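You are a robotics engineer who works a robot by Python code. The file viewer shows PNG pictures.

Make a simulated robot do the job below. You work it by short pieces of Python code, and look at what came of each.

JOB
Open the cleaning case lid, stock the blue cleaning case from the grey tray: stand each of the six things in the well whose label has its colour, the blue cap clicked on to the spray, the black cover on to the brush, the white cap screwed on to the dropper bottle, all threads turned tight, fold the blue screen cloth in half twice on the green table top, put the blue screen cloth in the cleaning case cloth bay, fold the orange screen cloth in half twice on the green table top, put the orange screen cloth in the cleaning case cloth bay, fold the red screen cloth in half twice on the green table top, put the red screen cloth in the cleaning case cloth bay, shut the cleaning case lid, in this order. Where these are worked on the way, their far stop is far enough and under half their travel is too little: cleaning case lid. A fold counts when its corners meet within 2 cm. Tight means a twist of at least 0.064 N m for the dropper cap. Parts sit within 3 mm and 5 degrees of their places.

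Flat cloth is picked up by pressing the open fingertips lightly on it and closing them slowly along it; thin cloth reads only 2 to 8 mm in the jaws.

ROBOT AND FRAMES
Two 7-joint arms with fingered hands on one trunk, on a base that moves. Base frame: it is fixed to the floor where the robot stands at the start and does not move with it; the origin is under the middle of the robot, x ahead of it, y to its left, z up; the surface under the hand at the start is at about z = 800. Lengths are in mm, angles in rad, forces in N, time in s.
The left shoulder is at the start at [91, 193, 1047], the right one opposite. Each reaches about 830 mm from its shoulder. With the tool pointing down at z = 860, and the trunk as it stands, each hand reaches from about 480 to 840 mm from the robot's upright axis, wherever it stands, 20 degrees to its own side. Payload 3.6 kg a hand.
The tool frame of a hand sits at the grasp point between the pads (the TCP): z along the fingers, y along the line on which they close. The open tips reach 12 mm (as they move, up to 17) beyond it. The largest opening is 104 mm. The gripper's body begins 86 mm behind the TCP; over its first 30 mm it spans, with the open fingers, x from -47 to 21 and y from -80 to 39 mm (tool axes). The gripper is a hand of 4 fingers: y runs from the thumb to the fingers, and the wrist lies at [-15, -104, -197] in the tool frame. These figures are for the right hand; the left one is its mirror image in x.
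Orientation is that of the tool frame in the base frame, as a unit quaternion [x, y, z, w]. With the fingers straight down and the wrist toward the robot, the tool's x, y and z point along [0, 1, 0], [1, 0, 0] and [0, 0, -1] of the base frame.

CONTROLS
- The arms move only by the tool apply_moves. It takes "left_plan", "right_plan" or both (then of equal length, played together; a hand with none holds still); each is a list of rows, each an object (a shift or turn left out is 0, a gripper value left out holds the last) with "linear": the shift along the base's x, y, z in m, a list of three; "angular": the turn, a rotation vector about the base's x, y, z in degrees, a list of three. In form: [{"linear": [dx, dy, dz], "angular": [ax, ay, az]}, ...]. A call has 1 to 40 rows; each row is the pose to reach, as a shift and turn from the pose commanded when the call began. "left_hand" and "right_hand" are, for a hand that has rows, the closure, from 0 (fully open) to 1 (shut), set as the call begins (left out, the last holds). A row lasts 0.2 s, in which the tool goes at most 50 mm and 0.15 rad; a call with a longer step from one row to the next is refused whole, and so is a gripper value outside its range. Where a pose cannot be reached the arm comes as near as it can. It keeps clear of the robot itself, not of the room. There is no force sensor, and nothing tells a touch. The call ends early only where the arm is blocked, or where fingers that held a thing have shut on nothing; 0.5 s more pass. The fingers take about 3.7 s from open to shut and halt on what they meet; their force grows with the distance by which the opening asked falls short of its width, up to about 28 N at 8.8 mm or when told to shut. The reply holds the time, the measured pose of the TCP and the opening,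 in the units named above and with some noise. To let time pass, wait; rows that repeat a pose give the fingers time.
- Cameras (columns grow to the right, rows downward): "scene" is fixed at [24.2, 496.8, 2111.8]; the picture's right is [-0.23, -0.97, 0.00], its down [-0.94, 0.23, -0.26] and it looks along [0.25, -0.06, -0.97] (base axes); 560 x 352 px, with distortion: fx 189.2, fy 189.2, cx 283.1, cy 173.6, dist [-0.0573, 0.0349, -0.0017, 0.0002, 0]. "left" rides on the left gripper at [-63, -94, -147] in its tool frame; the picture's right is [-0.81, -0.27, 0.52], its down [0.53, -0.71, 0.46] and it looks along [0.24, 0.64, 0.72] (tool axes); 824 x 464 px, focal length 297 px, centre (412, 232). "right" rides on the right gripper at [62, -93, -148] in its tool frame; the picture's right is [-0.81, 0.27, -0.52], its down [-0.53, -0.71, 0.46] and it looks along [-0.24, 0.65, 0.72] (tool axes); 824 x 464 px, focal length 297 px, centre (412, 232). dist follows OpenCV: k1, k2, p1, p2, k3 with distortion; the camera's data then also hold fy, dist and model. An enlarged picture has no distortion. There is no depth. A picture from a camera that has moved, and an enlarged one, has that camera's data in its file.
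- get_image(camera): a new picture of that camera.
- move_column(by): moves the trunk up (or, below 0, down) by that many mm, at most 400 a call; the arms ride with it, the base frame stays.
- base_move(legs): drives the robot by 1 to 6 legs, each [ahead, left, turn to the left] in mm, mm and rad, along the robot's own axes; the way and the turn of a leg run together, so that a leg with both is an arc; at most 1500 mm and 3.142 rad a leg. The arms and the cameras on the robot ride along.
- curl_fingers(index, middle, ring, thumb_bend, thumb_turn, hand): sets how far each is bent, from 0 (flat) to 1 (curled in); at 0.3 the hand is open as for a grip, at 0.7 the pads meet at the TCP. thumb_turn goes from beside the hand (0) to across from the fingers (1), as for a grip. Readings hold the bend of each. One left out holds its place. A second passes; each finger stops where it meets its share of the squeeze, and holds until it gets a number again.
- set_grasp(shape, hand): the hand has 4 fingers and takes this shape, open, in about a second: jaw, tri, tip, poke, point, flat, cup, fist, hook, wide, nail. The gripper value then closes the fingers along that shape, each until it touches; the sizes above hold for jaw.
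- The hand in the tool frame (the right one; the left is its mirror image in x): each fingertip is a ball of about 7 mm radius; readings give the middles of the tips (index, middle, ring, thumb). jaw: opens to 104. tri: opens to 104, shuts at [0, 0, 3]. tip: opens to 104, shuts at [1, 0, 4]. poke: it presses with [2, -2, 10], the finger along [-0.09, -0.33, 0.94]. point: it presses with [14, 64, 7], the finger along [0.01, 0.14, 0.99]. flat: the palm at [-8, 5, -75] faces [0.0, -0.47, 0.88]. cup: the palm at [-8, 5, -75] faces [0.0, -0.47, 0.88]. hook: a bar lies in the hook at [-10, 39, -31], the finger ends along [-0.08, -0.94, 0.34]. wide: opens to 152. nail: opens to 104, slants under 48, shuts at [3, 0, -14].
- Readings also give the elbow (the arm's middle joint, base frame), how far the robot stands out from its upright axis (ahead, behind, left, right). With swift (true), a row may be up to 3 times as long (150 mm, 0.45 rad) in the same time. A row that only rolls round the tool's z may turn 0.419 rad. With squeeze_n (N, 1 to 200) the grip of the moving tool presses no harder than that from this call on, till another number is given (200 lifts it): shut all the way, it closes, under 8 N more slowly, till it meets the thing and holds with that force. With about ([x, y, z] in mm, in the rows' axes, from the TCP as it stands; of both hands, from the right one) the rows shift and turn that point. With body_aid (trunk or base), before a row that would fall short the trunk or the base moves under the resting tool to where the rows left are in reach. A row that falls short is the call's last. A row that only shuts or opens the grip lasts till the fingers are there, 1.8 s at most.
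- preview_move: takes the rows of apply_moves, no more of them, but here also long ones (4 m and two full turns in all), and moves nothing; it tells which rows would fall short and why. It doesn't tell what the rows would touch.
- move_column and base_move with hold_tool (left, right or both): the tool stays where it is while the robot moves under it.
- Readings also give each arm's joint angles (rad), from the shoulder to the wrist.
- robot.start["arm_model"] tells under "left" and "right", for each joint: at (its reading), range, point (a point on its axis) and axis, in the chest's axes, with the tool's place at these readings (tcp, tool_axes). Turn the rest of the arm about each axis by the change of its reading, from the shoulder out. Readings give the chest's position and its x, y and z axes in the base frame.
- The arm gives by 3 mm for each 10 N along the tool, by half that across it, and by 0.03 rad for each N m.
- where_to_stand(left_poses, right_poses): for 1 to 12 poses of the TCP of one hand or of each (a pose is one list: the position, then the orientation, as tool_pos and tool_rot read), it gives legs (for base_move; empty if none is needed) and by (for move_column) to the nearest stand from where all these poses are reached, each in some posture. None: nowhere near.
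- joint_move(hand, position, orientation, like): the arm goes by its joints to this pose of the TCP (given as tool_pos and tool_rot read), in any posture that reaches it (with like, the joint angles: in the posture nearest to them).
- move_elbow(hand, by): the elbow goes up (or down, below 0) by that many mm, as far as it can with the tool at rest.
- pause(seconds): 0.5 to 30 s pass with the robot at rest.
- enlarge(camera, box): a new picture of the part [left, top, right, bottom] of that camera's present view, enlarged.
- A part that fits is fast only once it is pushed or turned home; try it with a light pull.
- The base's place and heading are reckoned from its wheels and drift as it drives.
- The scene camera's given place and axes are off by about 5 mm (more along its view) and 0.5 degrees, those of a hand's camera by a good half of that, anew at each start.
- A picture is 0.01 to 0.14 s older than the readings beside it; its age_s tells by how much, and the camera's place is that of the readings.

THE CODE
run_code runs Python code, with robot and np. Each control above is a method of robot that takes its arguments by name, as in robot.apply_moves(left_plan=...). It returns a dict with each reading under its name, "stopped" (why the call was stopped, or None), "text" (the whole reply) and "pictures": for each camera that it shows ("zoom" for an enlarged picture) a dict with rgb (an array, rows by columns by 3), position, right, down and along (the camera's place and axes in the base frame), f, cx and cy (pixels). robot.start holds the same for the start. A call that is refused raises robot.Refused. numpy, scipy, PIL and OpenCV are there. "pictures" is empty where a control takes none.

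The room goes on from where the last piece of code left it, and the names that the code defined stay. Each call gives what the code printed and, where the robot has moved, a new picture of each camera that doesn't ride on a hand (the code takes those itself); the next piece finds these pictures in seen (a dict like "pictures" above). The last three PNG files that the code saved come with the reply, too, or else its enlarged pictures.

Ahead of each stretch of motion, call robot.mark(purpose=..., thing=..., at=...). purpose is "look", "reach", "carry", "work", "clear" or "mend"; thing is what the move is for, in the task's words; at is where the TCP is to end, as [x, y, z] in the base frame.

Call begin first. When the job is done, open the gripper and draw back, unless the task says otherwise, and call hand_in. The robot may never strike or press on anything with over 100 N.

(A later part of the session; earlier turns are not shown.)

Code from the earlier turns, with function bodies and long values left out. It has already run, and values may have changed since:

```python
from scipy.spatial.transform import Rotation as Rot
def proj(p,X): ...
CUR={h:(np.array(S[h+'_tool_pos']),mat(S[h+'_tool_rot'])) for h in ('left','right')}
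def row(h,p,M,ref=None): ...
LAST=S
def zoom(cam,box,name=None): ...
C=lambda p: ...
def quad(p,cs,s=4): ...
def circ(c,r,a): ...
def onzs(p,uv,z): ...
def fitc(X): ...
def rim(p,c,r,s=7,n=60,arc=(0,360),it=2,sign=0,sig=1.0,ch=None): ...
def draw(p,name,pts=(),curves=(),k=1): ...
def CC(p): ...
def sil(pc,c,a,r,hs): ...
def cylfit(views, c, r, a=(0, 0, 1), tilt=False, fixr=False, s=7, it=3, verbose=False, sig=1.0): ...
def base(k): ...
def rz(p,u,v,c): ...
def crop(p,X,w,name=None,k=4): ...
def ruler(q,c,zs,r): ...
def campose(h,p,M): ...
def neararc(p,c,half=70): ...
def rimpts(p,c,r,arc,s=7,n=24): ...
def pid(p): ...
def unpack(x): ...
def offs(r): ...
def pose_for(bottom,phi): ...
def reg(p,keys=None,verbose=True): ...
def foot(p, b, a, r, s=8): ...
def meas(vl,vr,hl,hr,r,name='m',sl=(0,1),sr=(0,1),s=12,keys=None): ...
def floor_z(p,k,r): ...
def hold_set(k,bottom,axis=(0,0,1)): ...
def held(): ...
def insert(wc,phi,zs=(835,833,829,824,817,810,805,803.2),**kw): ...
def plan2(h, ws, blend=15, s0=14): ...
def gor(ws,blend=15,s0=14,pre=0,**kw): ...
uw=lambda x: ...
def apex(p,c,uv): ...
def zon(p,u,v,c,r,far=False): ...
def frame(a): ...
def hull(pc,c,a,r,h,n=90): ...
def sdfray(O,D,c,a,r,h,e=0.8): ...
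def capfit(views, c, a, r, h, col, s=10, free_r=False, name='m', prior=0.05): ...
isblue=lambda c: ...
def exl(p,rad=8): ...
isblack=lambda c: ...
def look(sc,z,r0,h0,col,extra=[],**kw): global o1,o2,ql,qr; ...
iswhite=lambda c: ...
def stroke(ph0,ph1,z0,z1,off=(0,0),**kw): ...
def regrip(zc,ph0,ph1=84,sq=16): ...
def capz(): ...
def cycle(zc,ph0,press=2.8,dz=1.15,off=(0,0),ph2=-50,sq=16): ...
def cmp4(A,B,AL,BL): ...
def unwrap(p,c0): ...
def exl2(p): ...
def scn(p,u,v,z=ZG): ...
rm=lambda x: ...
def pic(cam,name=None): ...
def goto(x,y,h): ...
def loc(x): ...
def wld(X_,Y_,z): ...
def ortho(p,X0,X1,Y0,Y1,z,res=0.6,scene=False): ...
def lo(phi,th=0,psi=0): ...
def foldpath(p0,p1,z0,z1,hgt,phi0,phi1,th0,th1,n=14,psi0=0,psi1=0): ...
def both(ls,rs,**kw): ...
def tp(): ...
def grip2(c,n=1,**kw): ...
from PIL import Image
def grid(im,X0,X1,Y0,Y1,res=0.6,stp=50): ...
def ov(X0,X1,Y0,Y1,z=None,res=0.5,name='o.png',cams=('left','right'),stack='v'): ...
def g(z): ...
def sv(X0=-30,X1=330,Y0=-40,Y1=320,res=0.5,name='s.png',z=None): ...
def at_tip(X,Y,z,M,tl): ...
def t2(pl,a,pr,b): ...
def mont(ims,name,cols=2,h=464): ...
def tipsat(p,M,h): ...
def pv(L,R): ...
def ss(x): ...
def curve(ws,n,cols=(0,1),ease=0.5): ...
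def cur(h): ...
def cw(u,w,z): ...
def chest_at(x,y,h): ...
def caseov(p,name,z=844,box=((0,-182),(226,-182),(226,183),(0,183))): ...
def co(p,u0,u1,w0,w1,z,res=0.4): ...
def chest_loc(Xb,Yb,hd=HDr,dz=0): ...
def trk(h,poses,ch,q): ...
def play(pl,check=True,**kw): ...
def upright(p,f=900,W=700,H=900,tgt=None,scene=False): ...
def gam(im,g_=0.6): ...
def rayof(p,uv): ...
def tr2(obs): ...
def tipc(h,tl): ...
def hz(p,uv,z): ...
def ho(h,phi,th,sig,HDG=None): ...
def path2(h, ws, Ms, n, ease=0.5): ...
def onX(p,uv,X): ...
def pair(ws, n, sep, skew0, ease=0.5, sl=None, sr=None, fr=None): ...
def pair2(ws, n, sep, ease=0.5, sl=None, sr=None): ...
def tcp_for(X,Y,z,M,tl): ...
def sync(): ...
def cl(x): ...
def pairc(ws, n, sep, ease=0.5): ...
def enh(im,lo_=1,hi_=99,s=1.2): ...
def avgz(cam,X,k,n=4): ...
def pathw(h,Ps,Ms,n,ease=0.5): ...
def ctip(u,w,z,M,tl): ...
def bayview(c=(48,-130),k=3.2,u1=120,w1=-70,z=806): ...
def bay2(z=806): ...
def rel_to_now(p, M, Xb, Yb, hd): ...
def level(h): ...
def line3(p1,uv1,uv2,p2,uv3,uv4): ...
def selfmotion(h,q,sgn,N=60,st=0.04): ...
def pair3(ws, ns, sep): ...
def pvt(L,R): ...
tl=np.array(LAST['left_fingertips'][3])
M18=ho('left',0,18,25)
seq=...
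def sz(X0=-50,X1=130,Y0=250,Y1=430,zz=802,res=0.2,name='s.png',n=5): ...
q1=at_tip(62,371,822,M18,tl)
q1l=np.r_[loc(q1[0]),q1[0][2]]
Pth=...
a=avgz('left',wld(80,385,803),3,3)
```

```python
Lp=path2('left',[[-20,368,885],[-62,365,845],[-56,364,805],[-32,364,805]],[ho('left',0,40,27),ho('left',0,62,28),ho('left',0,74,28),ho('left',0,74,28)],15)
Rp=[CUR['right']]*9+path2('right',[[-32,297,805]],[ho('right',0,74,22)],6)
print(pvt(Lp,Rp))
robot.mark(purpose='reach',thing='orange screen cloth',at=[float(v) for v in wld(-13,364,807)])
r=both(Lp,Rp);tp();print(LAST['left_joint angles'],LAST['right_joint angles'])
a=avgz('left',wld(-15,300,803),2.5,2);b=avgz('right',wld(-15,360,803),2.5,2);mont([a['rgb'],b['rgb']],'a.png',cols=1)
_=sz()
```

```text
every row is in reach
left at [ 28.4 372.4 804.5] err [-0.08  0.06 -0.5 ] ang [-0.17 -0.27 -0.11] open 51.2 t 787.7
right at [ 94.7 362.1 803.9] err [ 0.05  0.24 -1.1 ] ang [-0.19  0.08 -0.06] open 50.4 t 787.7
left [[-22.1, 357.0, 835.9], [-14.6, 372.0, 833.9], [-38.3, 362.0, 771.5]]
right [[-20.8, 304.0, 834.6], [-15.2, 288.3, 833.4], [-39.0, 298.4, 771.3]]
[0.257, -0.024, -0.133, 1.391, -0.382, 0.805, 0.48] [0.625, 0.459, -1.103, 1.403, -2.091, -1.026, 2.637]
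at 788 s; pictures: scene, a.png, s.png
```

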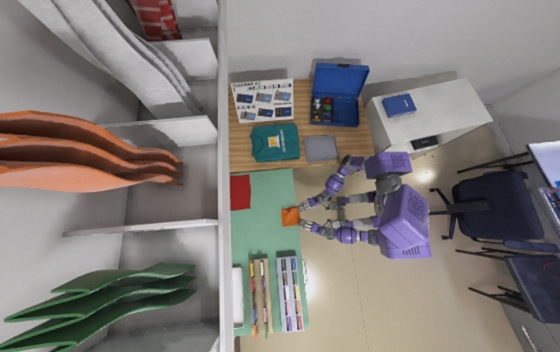

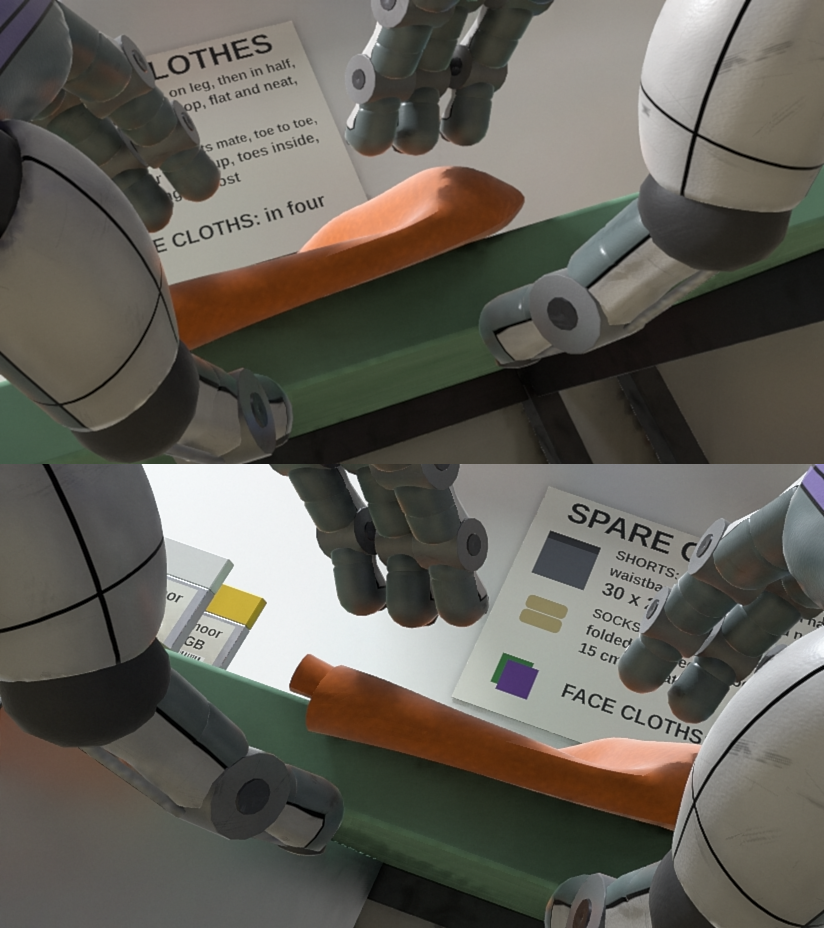

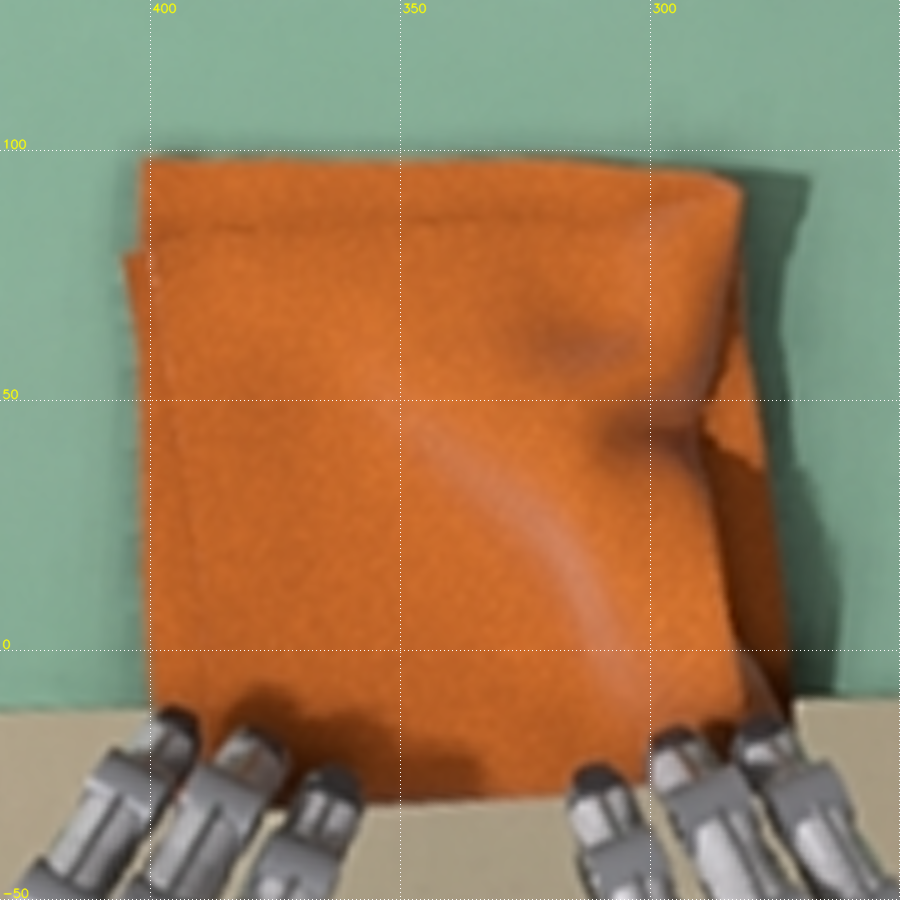

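```python
ML=ho('left',0,74,28);MR=ho('right',0,74,22)
xs=[(-26,806),(-19,807),(-15,807.5),(-13,807.5)]
r=both([(wld(x-1,364,z),ML) for x,z in xs],[(wld(x,298,z),MR) for x,z in xs])
robot.mark(purpose='work',thing='orange screen cloth',at=[float(v) for v in wld(-14,364,808.5)])
r=both([(wld(-14,364,z),ML) for z in [807.5]*3+[808]*2+[808.5]*5],[(wld(-13,298,z),MR) for z in [807.5]*3+[808]*2+[808.5]*5],left_hand=1.0,right_hand=1.0,squeeze_n=16)
tp();print(LAST['left_opening'],LAST['right_opening'],LAST['left_fingertips'],LAST['right_fingertips'])
a=avgz('left',wld(-15,300,803),2.5,2);b=avgz('right',wld(-15,360,803),2.5,2);mont([a['rgb'],b['rgb']],'a.png',cols=1)
_=sz()
```

```text
left at [ 31.3 389.4 806.7] err [ 0.01 -0.71 -0.8 ] ang [-0.23 -0.22  0.06] open 51.2 t 788.7
right at [ 97.  381.2 806.4] err [ 0.36  0.42 -1.1 ] ang [-0.18  0.01  0.03] open 50.4 t 788.7
left at [ 31.5 389.3 809.5] err [ 0.21 -0.81  1.  ] ang [-0.03 -0.11  0.04] open 0.0 t 793.1
right at [ 96.2 380.6 809.1] err [-0.44 -0.18  0.6 ] ang [0.14 0.05 0.02] open 0.0 t 793.1
left [[-11.3, 360.5, 811.6], [-3.8, 371.0, 811.8], [-13.2, 364.9, 797.9]]
right [[-10.5, 304.4, 811.8], [-3.4, 291.0, 810.2], [-13.7, 299.4, 795.7]]
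0.0 0.0 [[-1.5, 3.0, 3.9], [11.1, 5.2, 5.3], [27.9, 3.3, 1.0], [3.3, -10.7, 3.6]] [[4.9, 3.3, 4.0], [-10.3, 3.8, 5.7], [-27.8, 2.1, 1.3], [-0.3, -13.0, 3.4]]
at 795 s; pictures: scene, a.png, s.png
```

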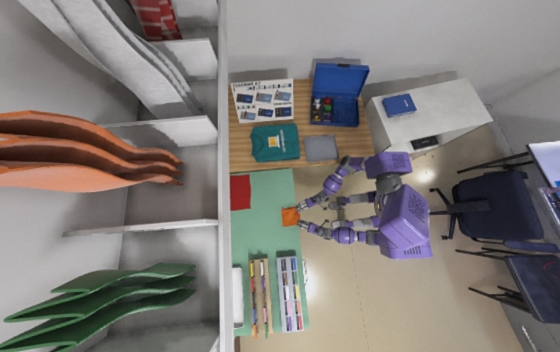

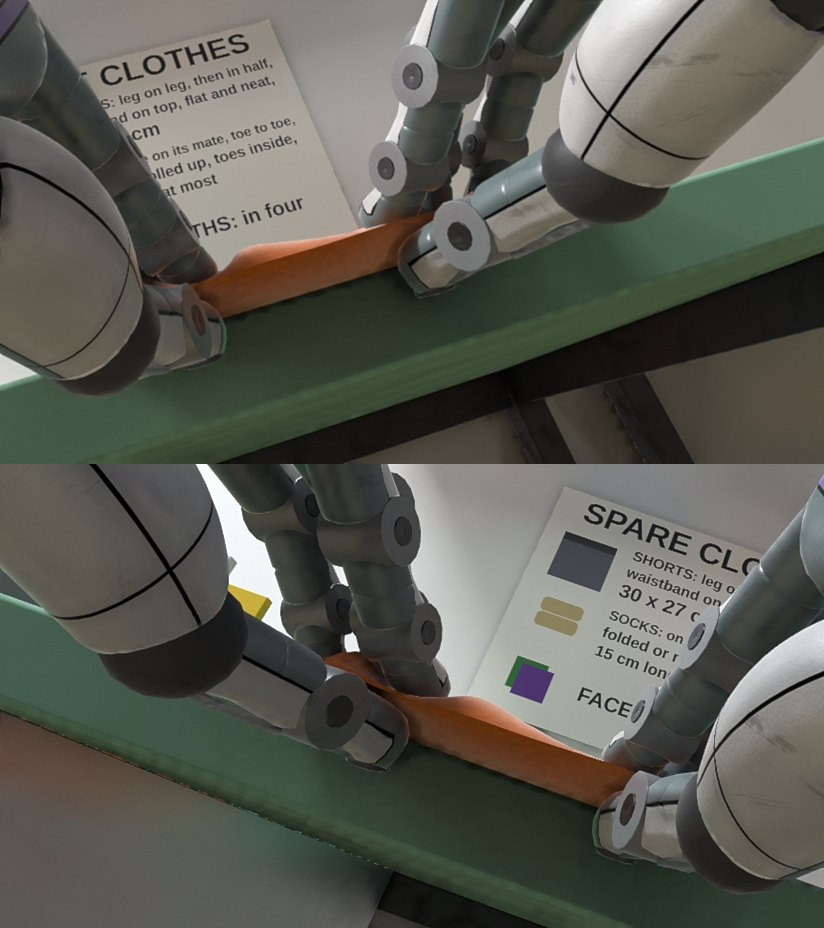

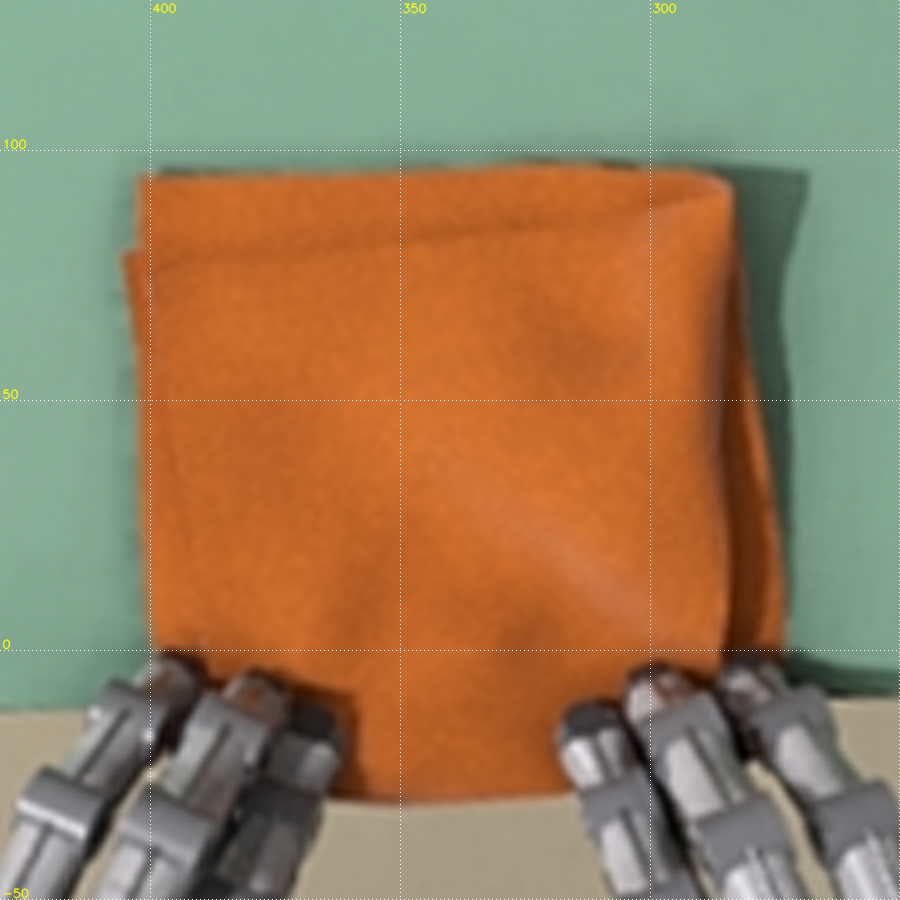

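```python
L,R=pair3([[-13.5,331,808.5,0,74,0,28,22],[-14,331,830,0,71,0,28,22],[-12,331,890,0,60,0,29,21],[-40,331,975,0,48,0,30,20]],[3,4,6],66)
print(pvt(L,R))
robot.mark(purpose='carry',thing='orange screen cloth',at=[float(v) for v in cw(150,-80,852)])
r=both(L,R);print(LAST['left_joint angles'],LAST['right_joint angles'],LAST['left_fingertips'],LAST['right_fingertips'])
pl=pic('left');pr=pic('right');mont([pl['rgb'],pr['rgb']],'a.png',cols=1)
```

```text
every row is in reach
left at [ 27.1 365.  974.9] err [-0.12  0.57 -0.1 ] ang [ 0.15  0.   -0.18] open 0.0 t 798.4
right at [ 92.7 354.7 974.3] err [ 0.29  0.59 -0.7 ] ang [-0.06 -0.23  0.31] open 0.0 t 798.4
[0.349, 0.424, -0.433, 2.347, -0.185, -0.546, 0.834] [0.672, 0.63, -0.869, 2.367, -0.597, -0.93, 1.295] [[-6.6, 4.1, 5.4], [12.4, 3.8, 4.5], [27.3, -0.3, 0.6], [1.5, -10.7, 4.0]] [[4.9, 3.3, 4.0], [-10.6, 1.0, 5.7], [-28.6, -0.7, -0.3], [-0.3, -13.2, 5.1]]
at 799 s; pictures: scene, a.png
```

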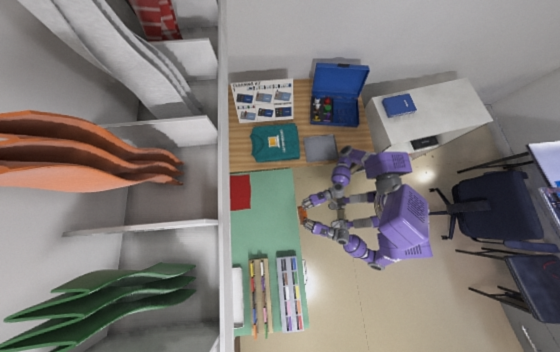

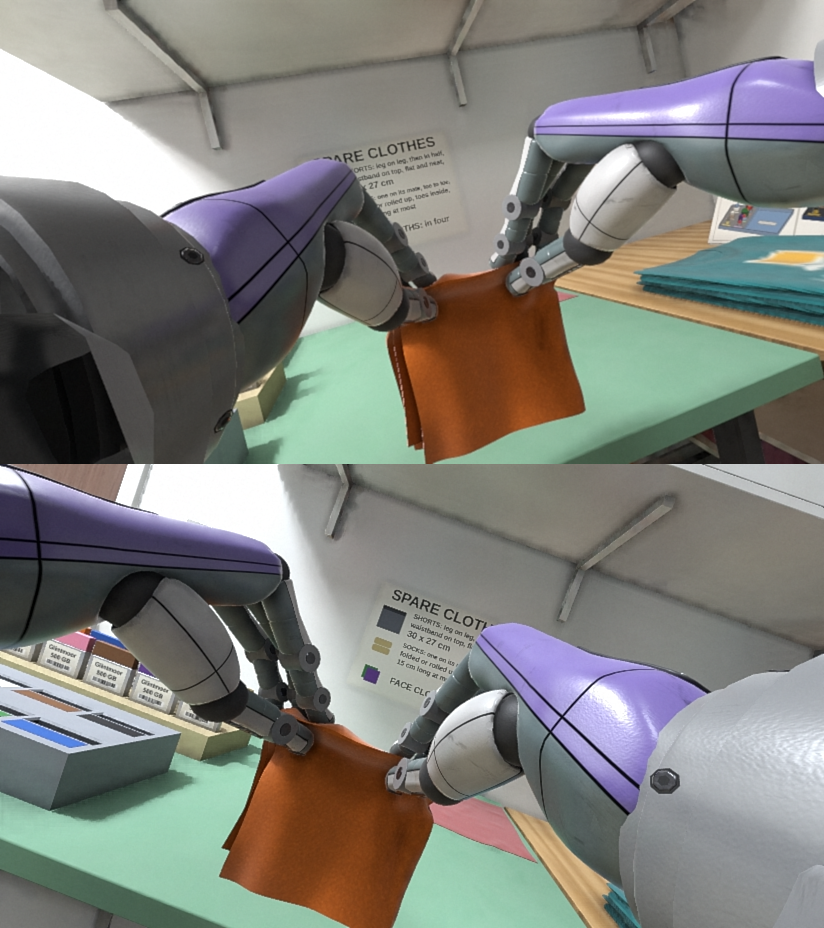

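```python
a=zoom('left',[330,348,536,464]);b=zoom('right',[150,330,356,446]);mont([gam(a['rgb'],.7),gam(b['rgb'],.7)],'b.png',cols=1)
SYNCREF={h:pic(h) for h in ('left','right')}
r=goto(*cw(-514,-76,0)[:2],np.radians(-18.3))
print(cl(CUR['left'][0]),cl(CUR['right'][0]))
sync();print(cl(CUR['left'][0]),cl(CUR['right'][0]))
pl=pic('left');pr=pic('right');mont([pl['rgb'],pr['rgb']],'a.png',cols=1)
```

```text
base [135.1, 25.5, -0.297] None [177.3, 14.0, 1201.7] [0.8584, -0.2663, -0.4385] t 804.2
[-45.13 -39.77 974.8 ] [ -43.81 -106.51  974.8 ]
left moved since [1.  0.  0.1]
right moved since [ 0.5 -0.7 -0.1]
[-44.2  -39.47 974.87] [ -43.11 -107.07  974.65]
at 805 s; pictures: scene, b.png, a.png
```

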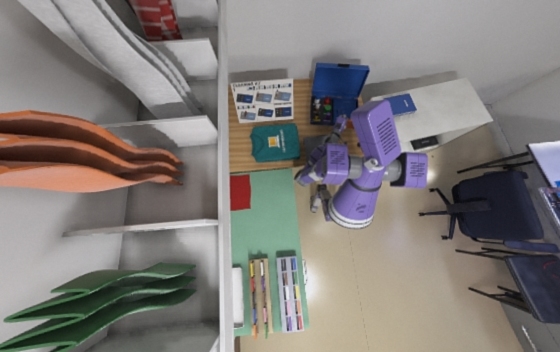

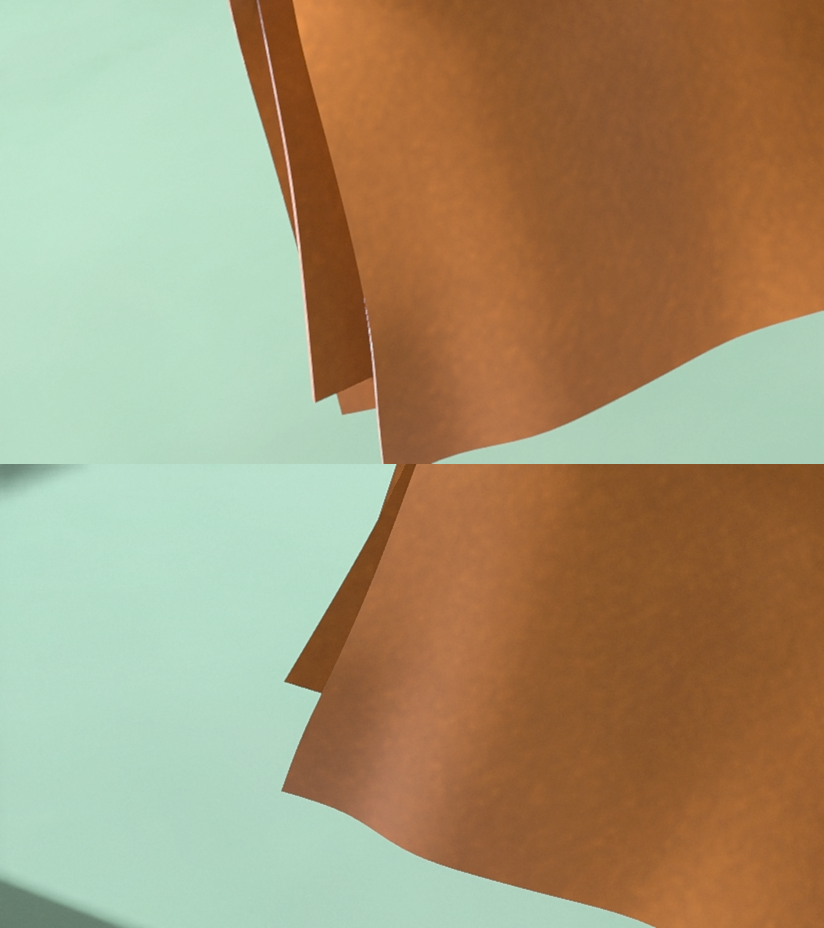

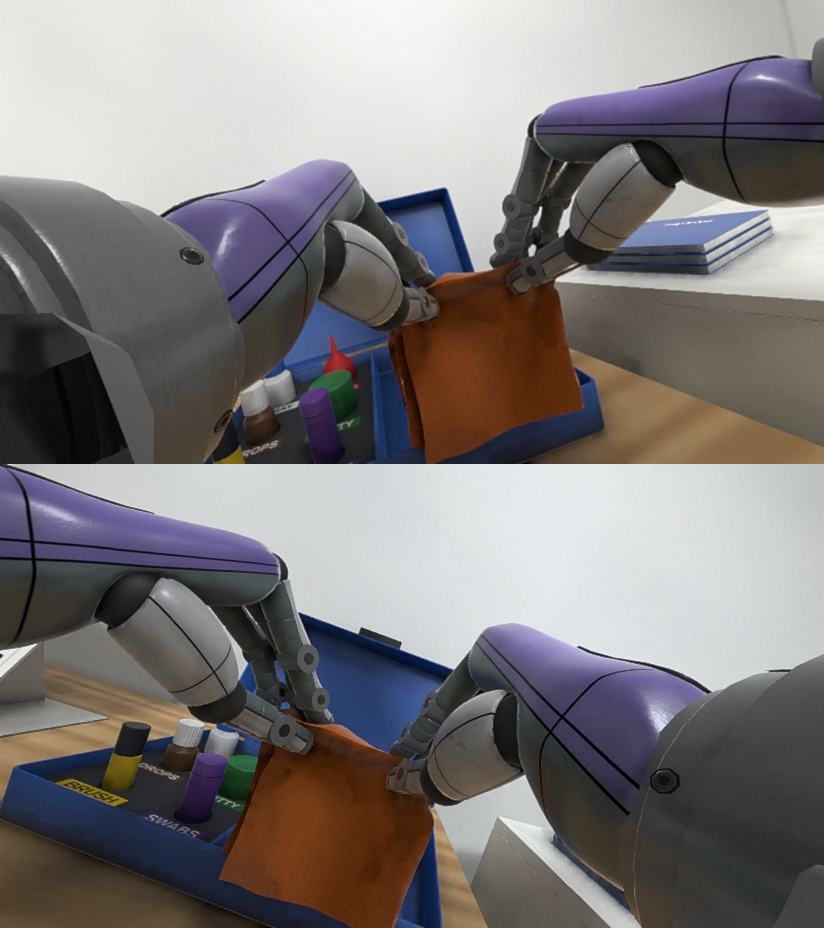

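```python
a=co(pl,-40,260,-220,220,844,0.6);b=co(pr,-40,260,-220,220,844,0.6)
Image.fromarray(np.vstack([a,b])).save('o.png')
for nm,u1,u2 in [('L1 left',(426,463),(220,875-464)),('L2',(409,448),(222,848-464))]:
    try:
        X=tr2([(C(pl),u1),(C(pr),u2)]);print(nm,X if isinstance(X,tuple) else cl(X))
    except Exception as e: print(e)
```

```text
L1 left (array([-366.2, -271.5,  863.2]), array([1.5, 1.5]))
L2 (array([-358.8, -280.4,  872.1]), array([0.2, 0.2]))
at 805 s; pictures: o.png
```

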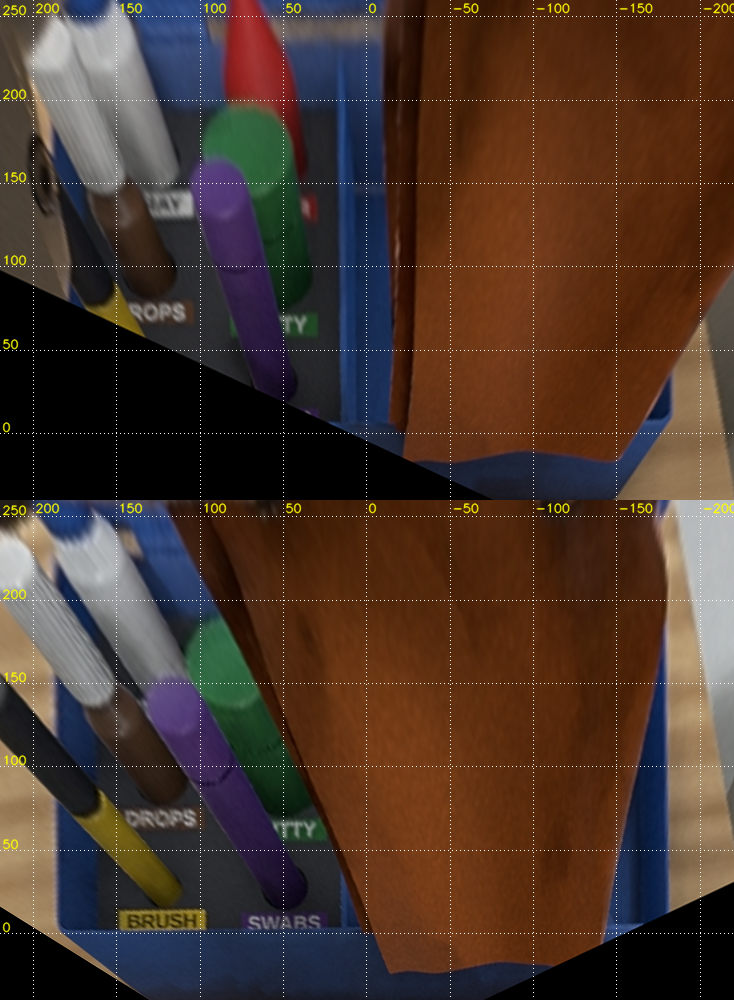

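```python
print(cl(wld(-366.2,-271.5,863.2)),cl(wld(-358.8,-280.4,872.1)))
ws=[[-43.6,-73.3,975,48,30,20,0],[8,-74,971,23,27,21,0],[34,-75,955,9,25,21,0],[54,-75,935,4,24,21,0],[87,-75,919,1,23,21,0],[121,-75,895,-2,22,21,0],[145,-75,866,-4,22,21,0],[157,-75,843,-5,22,21,0]]
L,R=pairc(ws,26,66.5)
print(pvt(L,R))
for (p,M),(p2,M2) in zip(L,R): print(cl((p+p2)/2).round(),end=' ')
print(np.degrees(Rot.from_matrix(L[0][1]@CUR['left'][1].T).magnitude()),np.degrees(Rot.from_matrix(R[0][1]@CUR['right'][1].T).magnitude()))
```

```text
[-40.51 -21.48 863.2 ] [-32.74 -12.91 872.1 ]
every row is in reach
[-38. -73. 975.] [-31. -73. 975.] [-23. -73. 974.] [-15. -74. 974.] [ -6. -74. 973.] [  3. -74. 972.] [ 12. -74. 970.] [ 22. -75. 965.] [ 31. -75. 957.] [ 40. -75. 950.] [ 48. -75. 941.] [ 57. -75. 933.] [ 68. -75. 928.] [ 79. -75. 923.] [ 90. -75. 917.] [100. -75. 911.] [109. -75. 904.] [118. -75. 897.] [126. -75. 890.] [133. -75. 882.] [139. -75. 875.] [144. -75. 867.] [148. -75. 860.] [152. -75. 854.] [155. -75. 848.] [157. -75. 843.] 2.84712945469478 2.7136386643567096
at 805 s; pictures: scene
```

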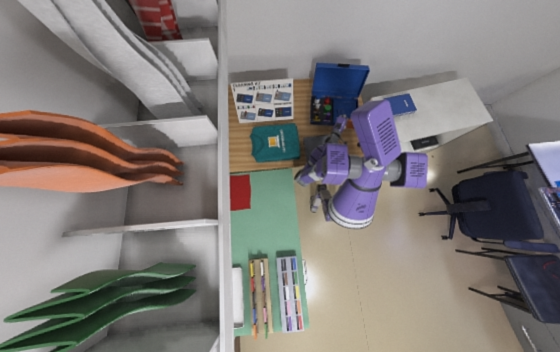

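```python
r=both(L[:10],R[:10])
pl=pic('left');pr=pic('right');mont([gam(pl['rgb'],.8),gam(pr['rgb'],.8)],'a.png',cols=1)
a=co(pl,-10,240,-200,40,812,0.5);b=co(pr,-10,240,-200,40,812,0.5)
Image.fromarray(gam(np.hstack([a,b]),.7)).save('o.png')
```

```text
left at [ 674.  -100.7  949.1] err [-0.65 -0.64 -0.48] ang [ 0.13  0.18 -0.2 ] open 0.0 t 807.7
right at [ 654.8 -163.2  949.5] err [-0.36  0.44 -0.08] ang [-0.04 -0.03 -0.12] open 0.0 t 807.7
at 808 s; pictures: scene, a.png, o.png
```

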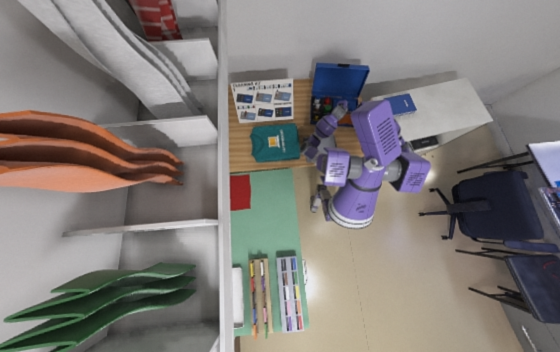

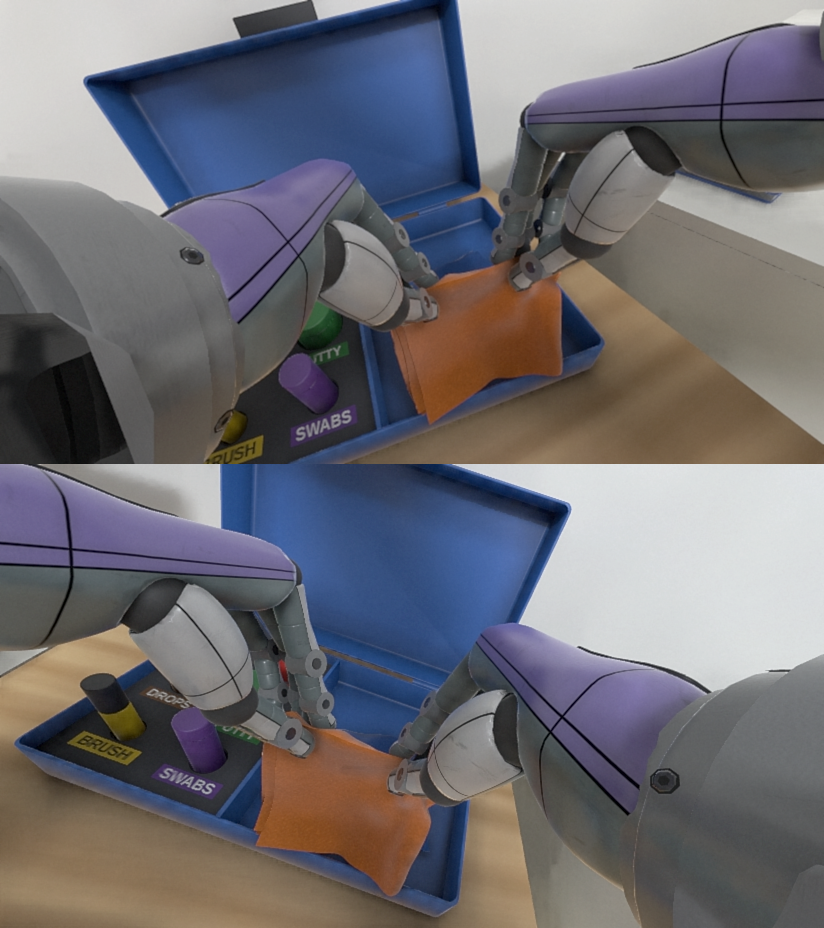

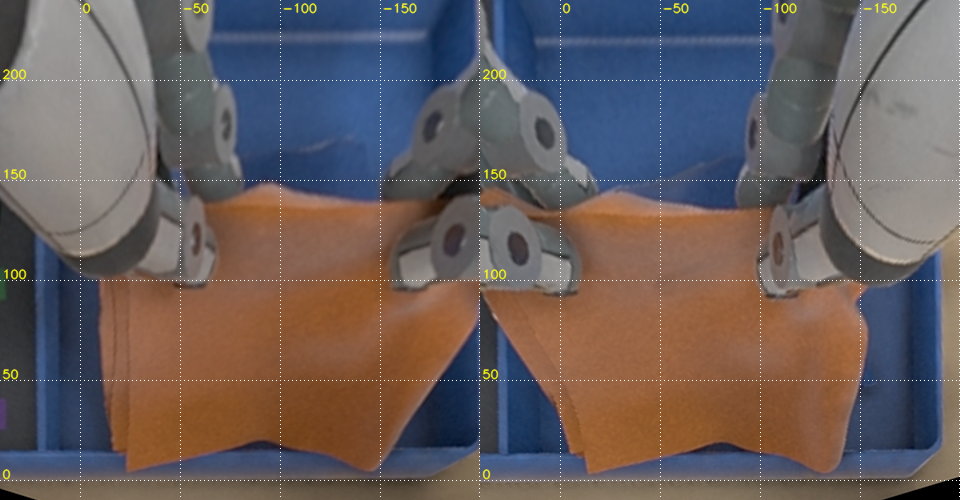

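```python
ws=[[40,-75,949.6,7,24.5,21,0],[60,-75,940,4,24,21,0],[90,-75,921,1,23,21,0],[122,-75,895,-2,22,21,0],[145,-75,866,-4,22,21,0],[157,-75,843,-5,22,21,0]]
L,R=pairc(ws,17,66.5)
r=both(L,R)
pl=pic('left');pr=pic('right');mont([gam(pl['rgb'],.8),gam(pr['rgb'],.8)],'a.png',cols=1)
a=co(pl,-10,240,-200,40,815,0.5);b=co(pr,-10,240,-200,40,815,0.5)
Image.fromarray(gam(np.hstack([a,b]),.7)).save('o.png')
```

```text
left at [ 784.8 -134.9  843. ] err [-1.98 -0.48  0.  ] ang [ 0.05  0.07 -0.12] open 0.0 t 813.9
right at [ 766.  -197.   842.7] err [-1.29  1.   -0.3 ] ang [-0.03 -0.31 -0.05] open 0.0 t 813.9
at 814 s; pictures: scene, a.png, o.png
```

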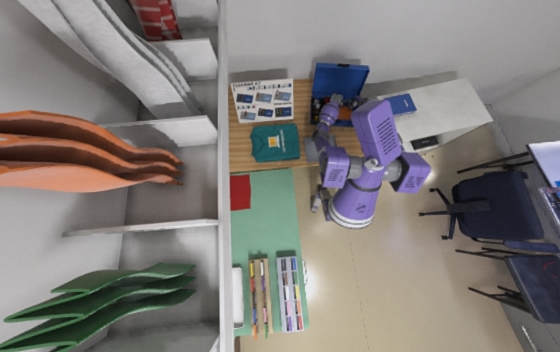

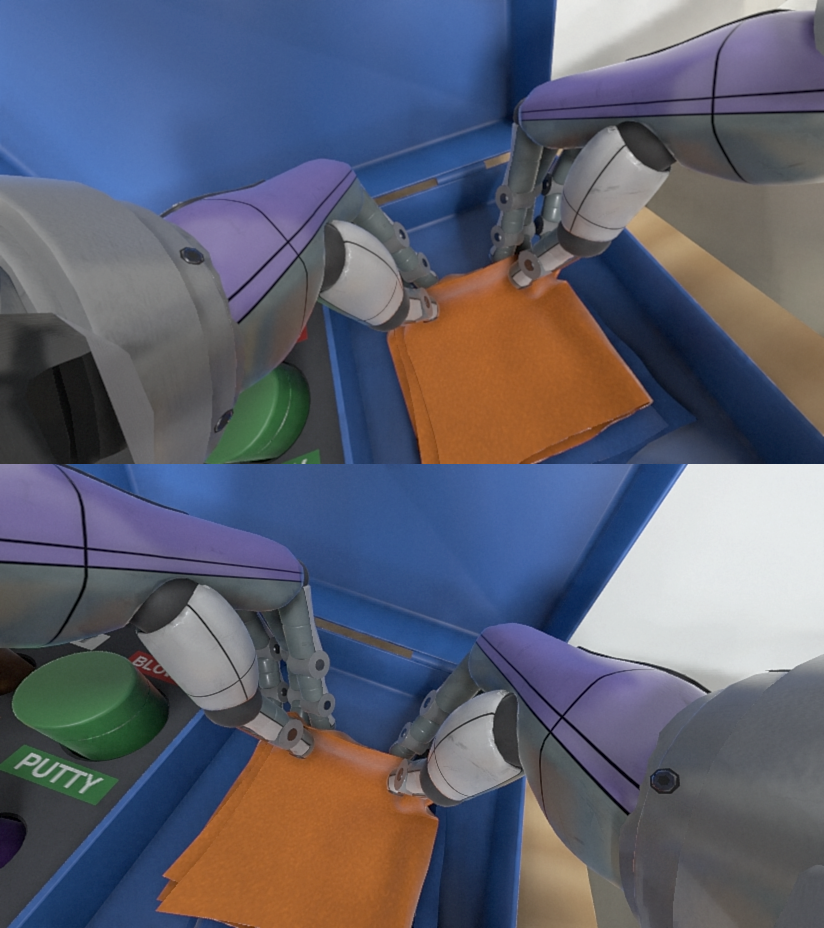

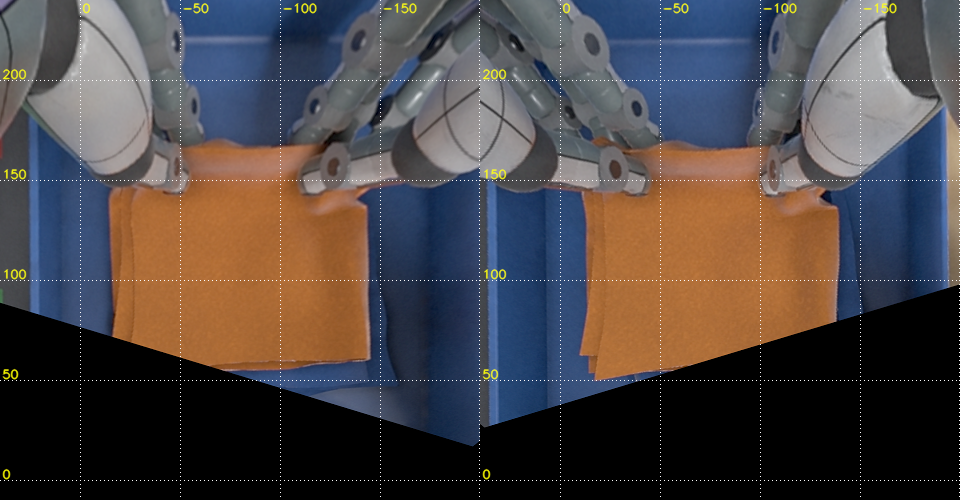

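```python
a=avgz('left',cw(70,-18,815),5,3);b=avgz('right',cw(62,-16,815),6,3)
mont([gam(a['rgb'],.8),gam(b['rgb'],.8)],'a.png',cols=1)
```

```text
at 814 s; pictures: a.png
```

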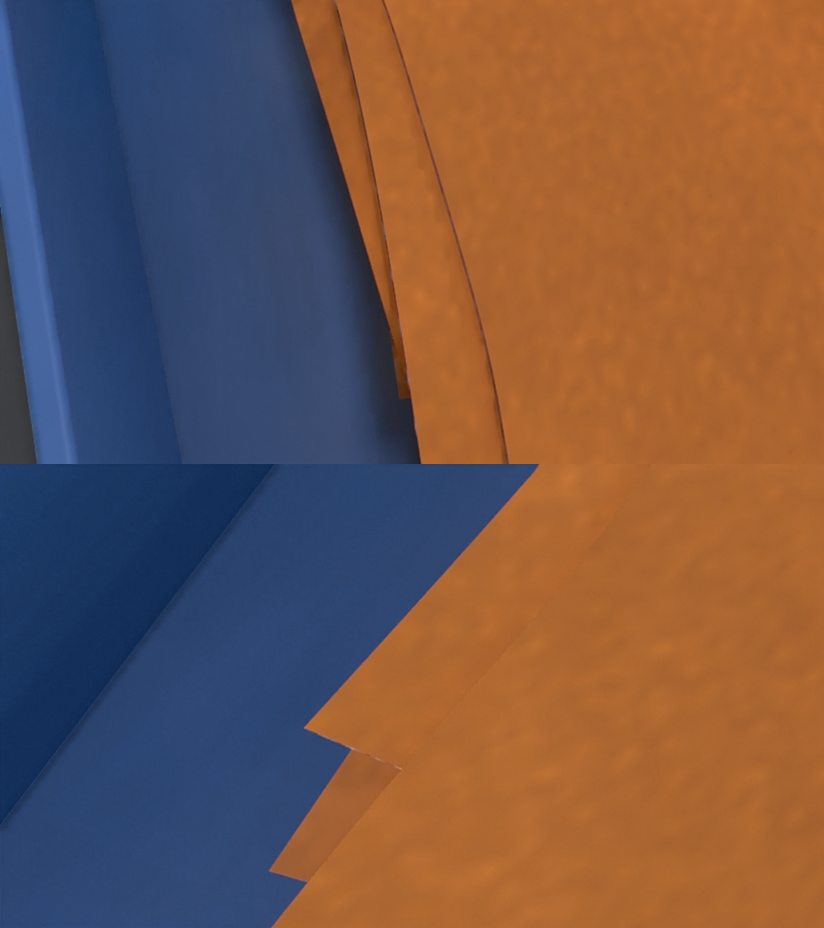

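```python
def onz(p,uv,z):
    o,d=rayof(C(p),uv);return cl(o+d*(z-o[2])/d[2]).round(1)
for z in (811,815,819):
    print(z,onz(a,(400,398),z),onz(a,(420,463),z),onz(a,(509,463),z),'|',onz(b,(305,728-464),z),onz(b,(269,871-464),z))
b2=avgz('right',cw(52,-40,815),4,3);Image.fromarray(gam(b2['rgb'],.8)).save('b.png')
print(cl(a['position']),cl(b['position']))
```

```text
811 [ 77.6 -15.4 811. ] [ 71.5 -15.7 811. ] [ 68.6 -25.1 811. ] | [ 62.1  -8.2 811. ] [ 53.  -12.8 811. ]
815 [ 77.6 -16.  815. ] [ 71.6 -16.3 815. ] [ 68.8 -25.5 815. ] | [ 62.5 -10.1 815. ] [ 53.5 -14.6 815. ]
819 [ 77.6 -16.5 819. ] [ 71.7 -16.8 819. ] [ 69.  -25.8 819. ] | [ 62.9 -12.  819. ] [ 54.1 -16.4 819. ]
[  76.46  -46.43 1011.2 ] [  76.78 -103.44 1009.5 ]
at 814 s; pictures: b.png
```

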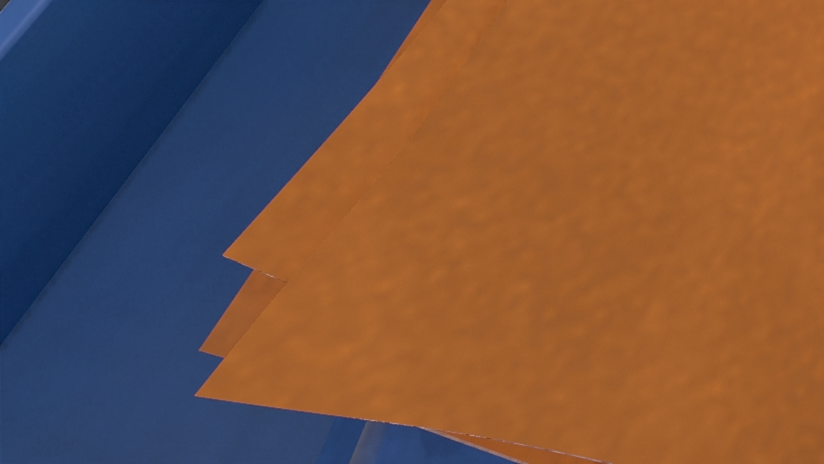

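```python
ws=[[157,-75,843,-5,22,21,0],[150,-75,880,3,22,21,0],[140,-75,922,15,23,21,0],[158,-75,950,30,24,21,0],[186,-75,947,42,25,21,0]]
L,R=pairc(ws,15,66.5)
ws2=[[186,-75,947,42,25,21,0],[160,-75,929,45,25,21,0],[130,-75,911,46,25,21,0],[102,-75,887,47,25,21,0],[86,-75,866,47,25,21,0]]
L2,R2=pairc(ws2,16,66.5)
print(pvt(L+L2,R+R2))
M=L2[-1][1];p=L2[-1][0]
for nm,v in [('cam',[-63,-94,-147]),('wrist',[15,-104,-197]),('body',[47,-80,-100]),('body2',[-21,-80,-100]),('thumbMP',[0,-55,-55]),('ring',[47,60,-60])]: print(nm,cl(p+M@np.array(v)).round())
robot.mark(purpose='mend',thing='orange screen cloth',at=[float(v) for v in cw(86,-75,866)])
r=both(L,R);print(LAST['left_joint angles'],LAST['right_joint angles'],LAST['left_fingertips'],LAST['right_fingertips'])
pl=pic('left');pr=pic('right');mont([gam(pl['rgb'],.8),gam(pr['rgb'],.8)],'a.png',cols=1)
```

```text
every row is in reach
cam [-95. -37. 906.]
wrist [-111.   55.  907.]
body [-20.  43. 856.]
body2 [-41. -19. 875.]
thumbMP [ 12. -19. 860.]
ring [102.  26. 933.]
left at [ 812.1 -143.1  946.9] err [-2.4  -0.18 -0.1 ] ang [ 0.4  -0.06  0.11] open 0.0 t 817.4
right at [ 793.9 -205.6  946.7] err [-1.12  0.9  -0.3 ] ang [0.15 0.01 0.06] open 0.0 t 817.4
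[1.011, 0.239, -0.497, 1.478, 0.154, -0.454, 0.618] [1.093, 0.3, -0.682, 1.48, -0.096, -0.517, 0.974] [[-6.8, 2.9, 3.7], [11.1, 4.1, 5.8], [27.6, -0.8, 0.1], [0.4, -12.3, 3.3]] [[6.7, 2.0, 3.6], [-10.6, 1.0, 5.7], [-28.6, -0.7, -0.3], [-1.3, -13.1, 4.3]]
at 818 s; pictures: scene, a.png
```

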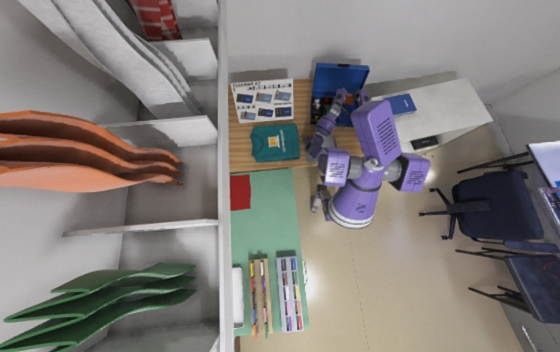

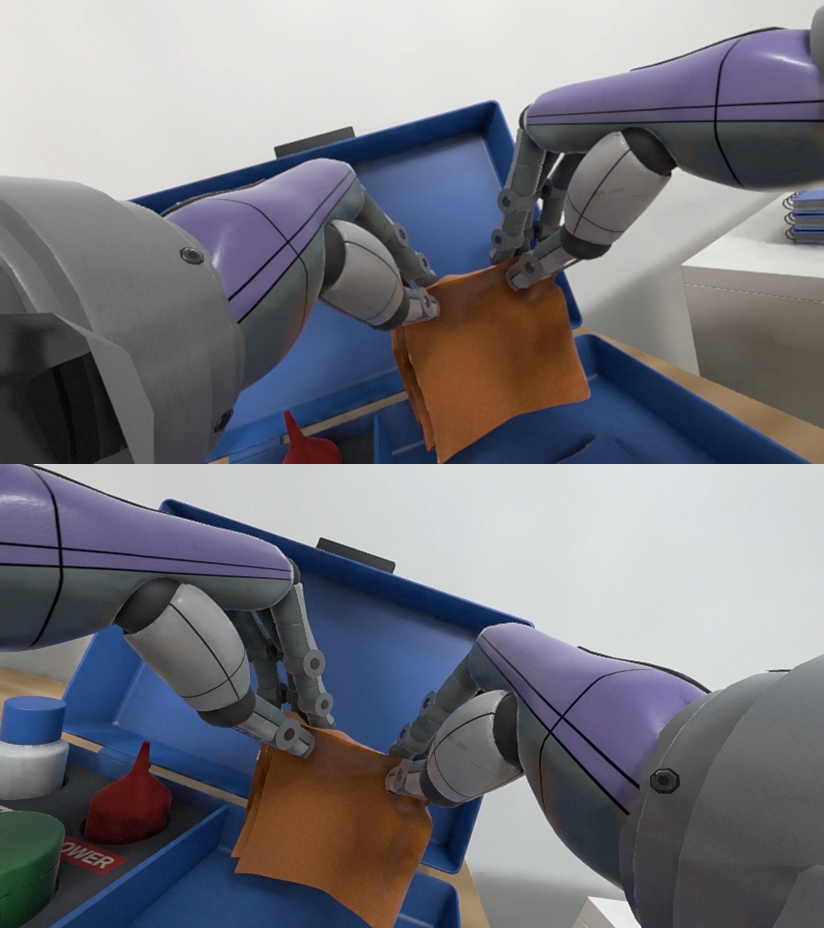

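```python
ws2=[[186,-75,947,42,25,21,0],[160,-75,929,44,25,21,0],[130,-75,911,45,25,21,0],[104,-75,889,45,25,21,0],[90,-75,871,45,25,21,0]]
L2,R2=pairc(ws2,16,66.5)
r=both(L2,R2)
pl=pic('left');pr=pic('right');mont([gam(pl['rgb'],.8),gam(pr['rgb'],.8)],'a.png',cols=1)
def scz(u0=-10,u1=240,w0=-200,w1=40,zz=815,res=0.4,name='s.png',n=4):
    ps=pic('scene');uv=proj(ps,cw((u0+u1)/2,(w0+w1)/2,zz));k=6;w=560/k/2;h=352/k/2
    zs=[zoom('scene',[uv[0]-w,uv[1]-h,uv[0]+w,uv[1]+h]) for _ in range(n)]
    z=dict(zs[0]);z['rgb']=np.mean([q['rgb'] for q in zs],0).astype(np.uint8)
    Image.fromarray(gam(co(z,u0,u1,w0,w1,zz,res),.8)).save(name);return z
_=scz()
```

```text
left at [ 720.3 -115.1  870.3] err [-2.42 -0.31 -0.7 ] ang [0.34 0.19 0.15] open 0.0 t 822.2
right at [ 702.3 -177.1  870.3] err [-0.93  1.27 -0.7 ] ang [ 0.44 -0.09  0.07] open 0.0 t 822.2
at 824 s; pictures: scene, a.png, s.png
```

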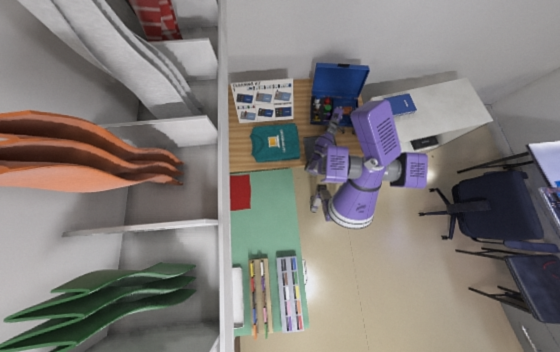

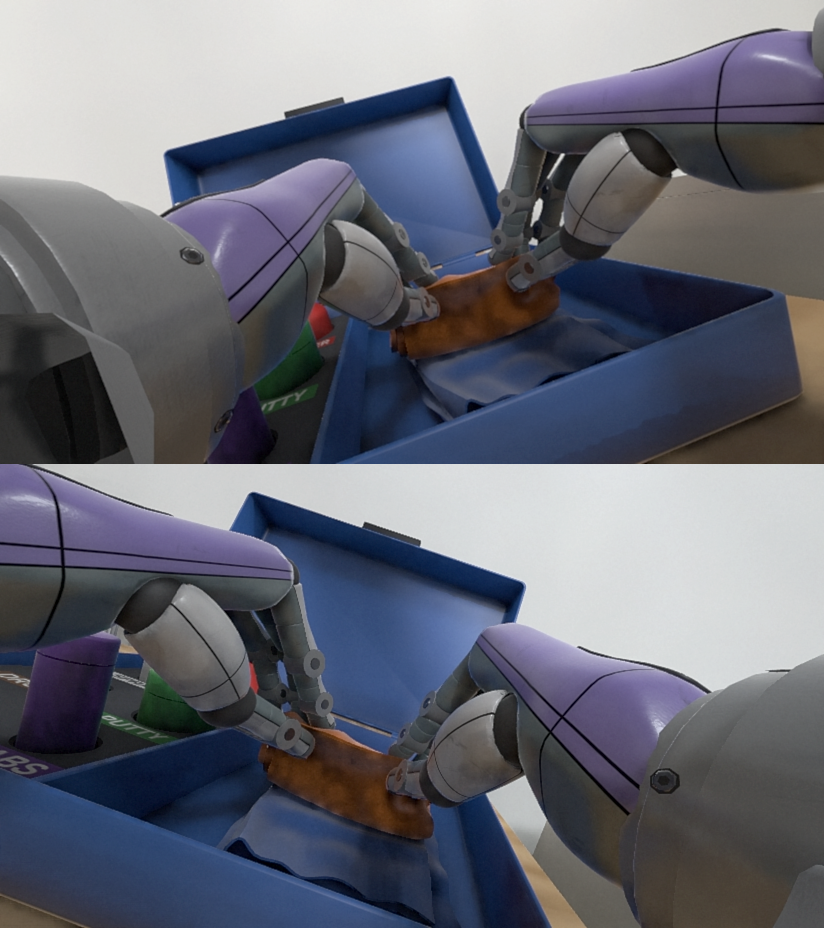

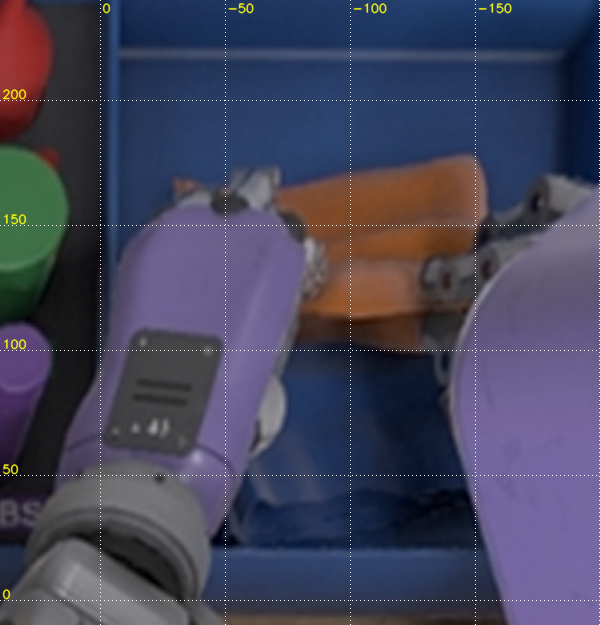

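```python
a=avgz('left',cw(80,-85,820),2.6,3);b=avgz('right',cw(80,-85,820),2.6,3)
mont([gam(a['rgb'],.55),gam(b['rgb'],.55)],'a.png',cols=1)
```

```text
at 830 s; pictures: a.png
```

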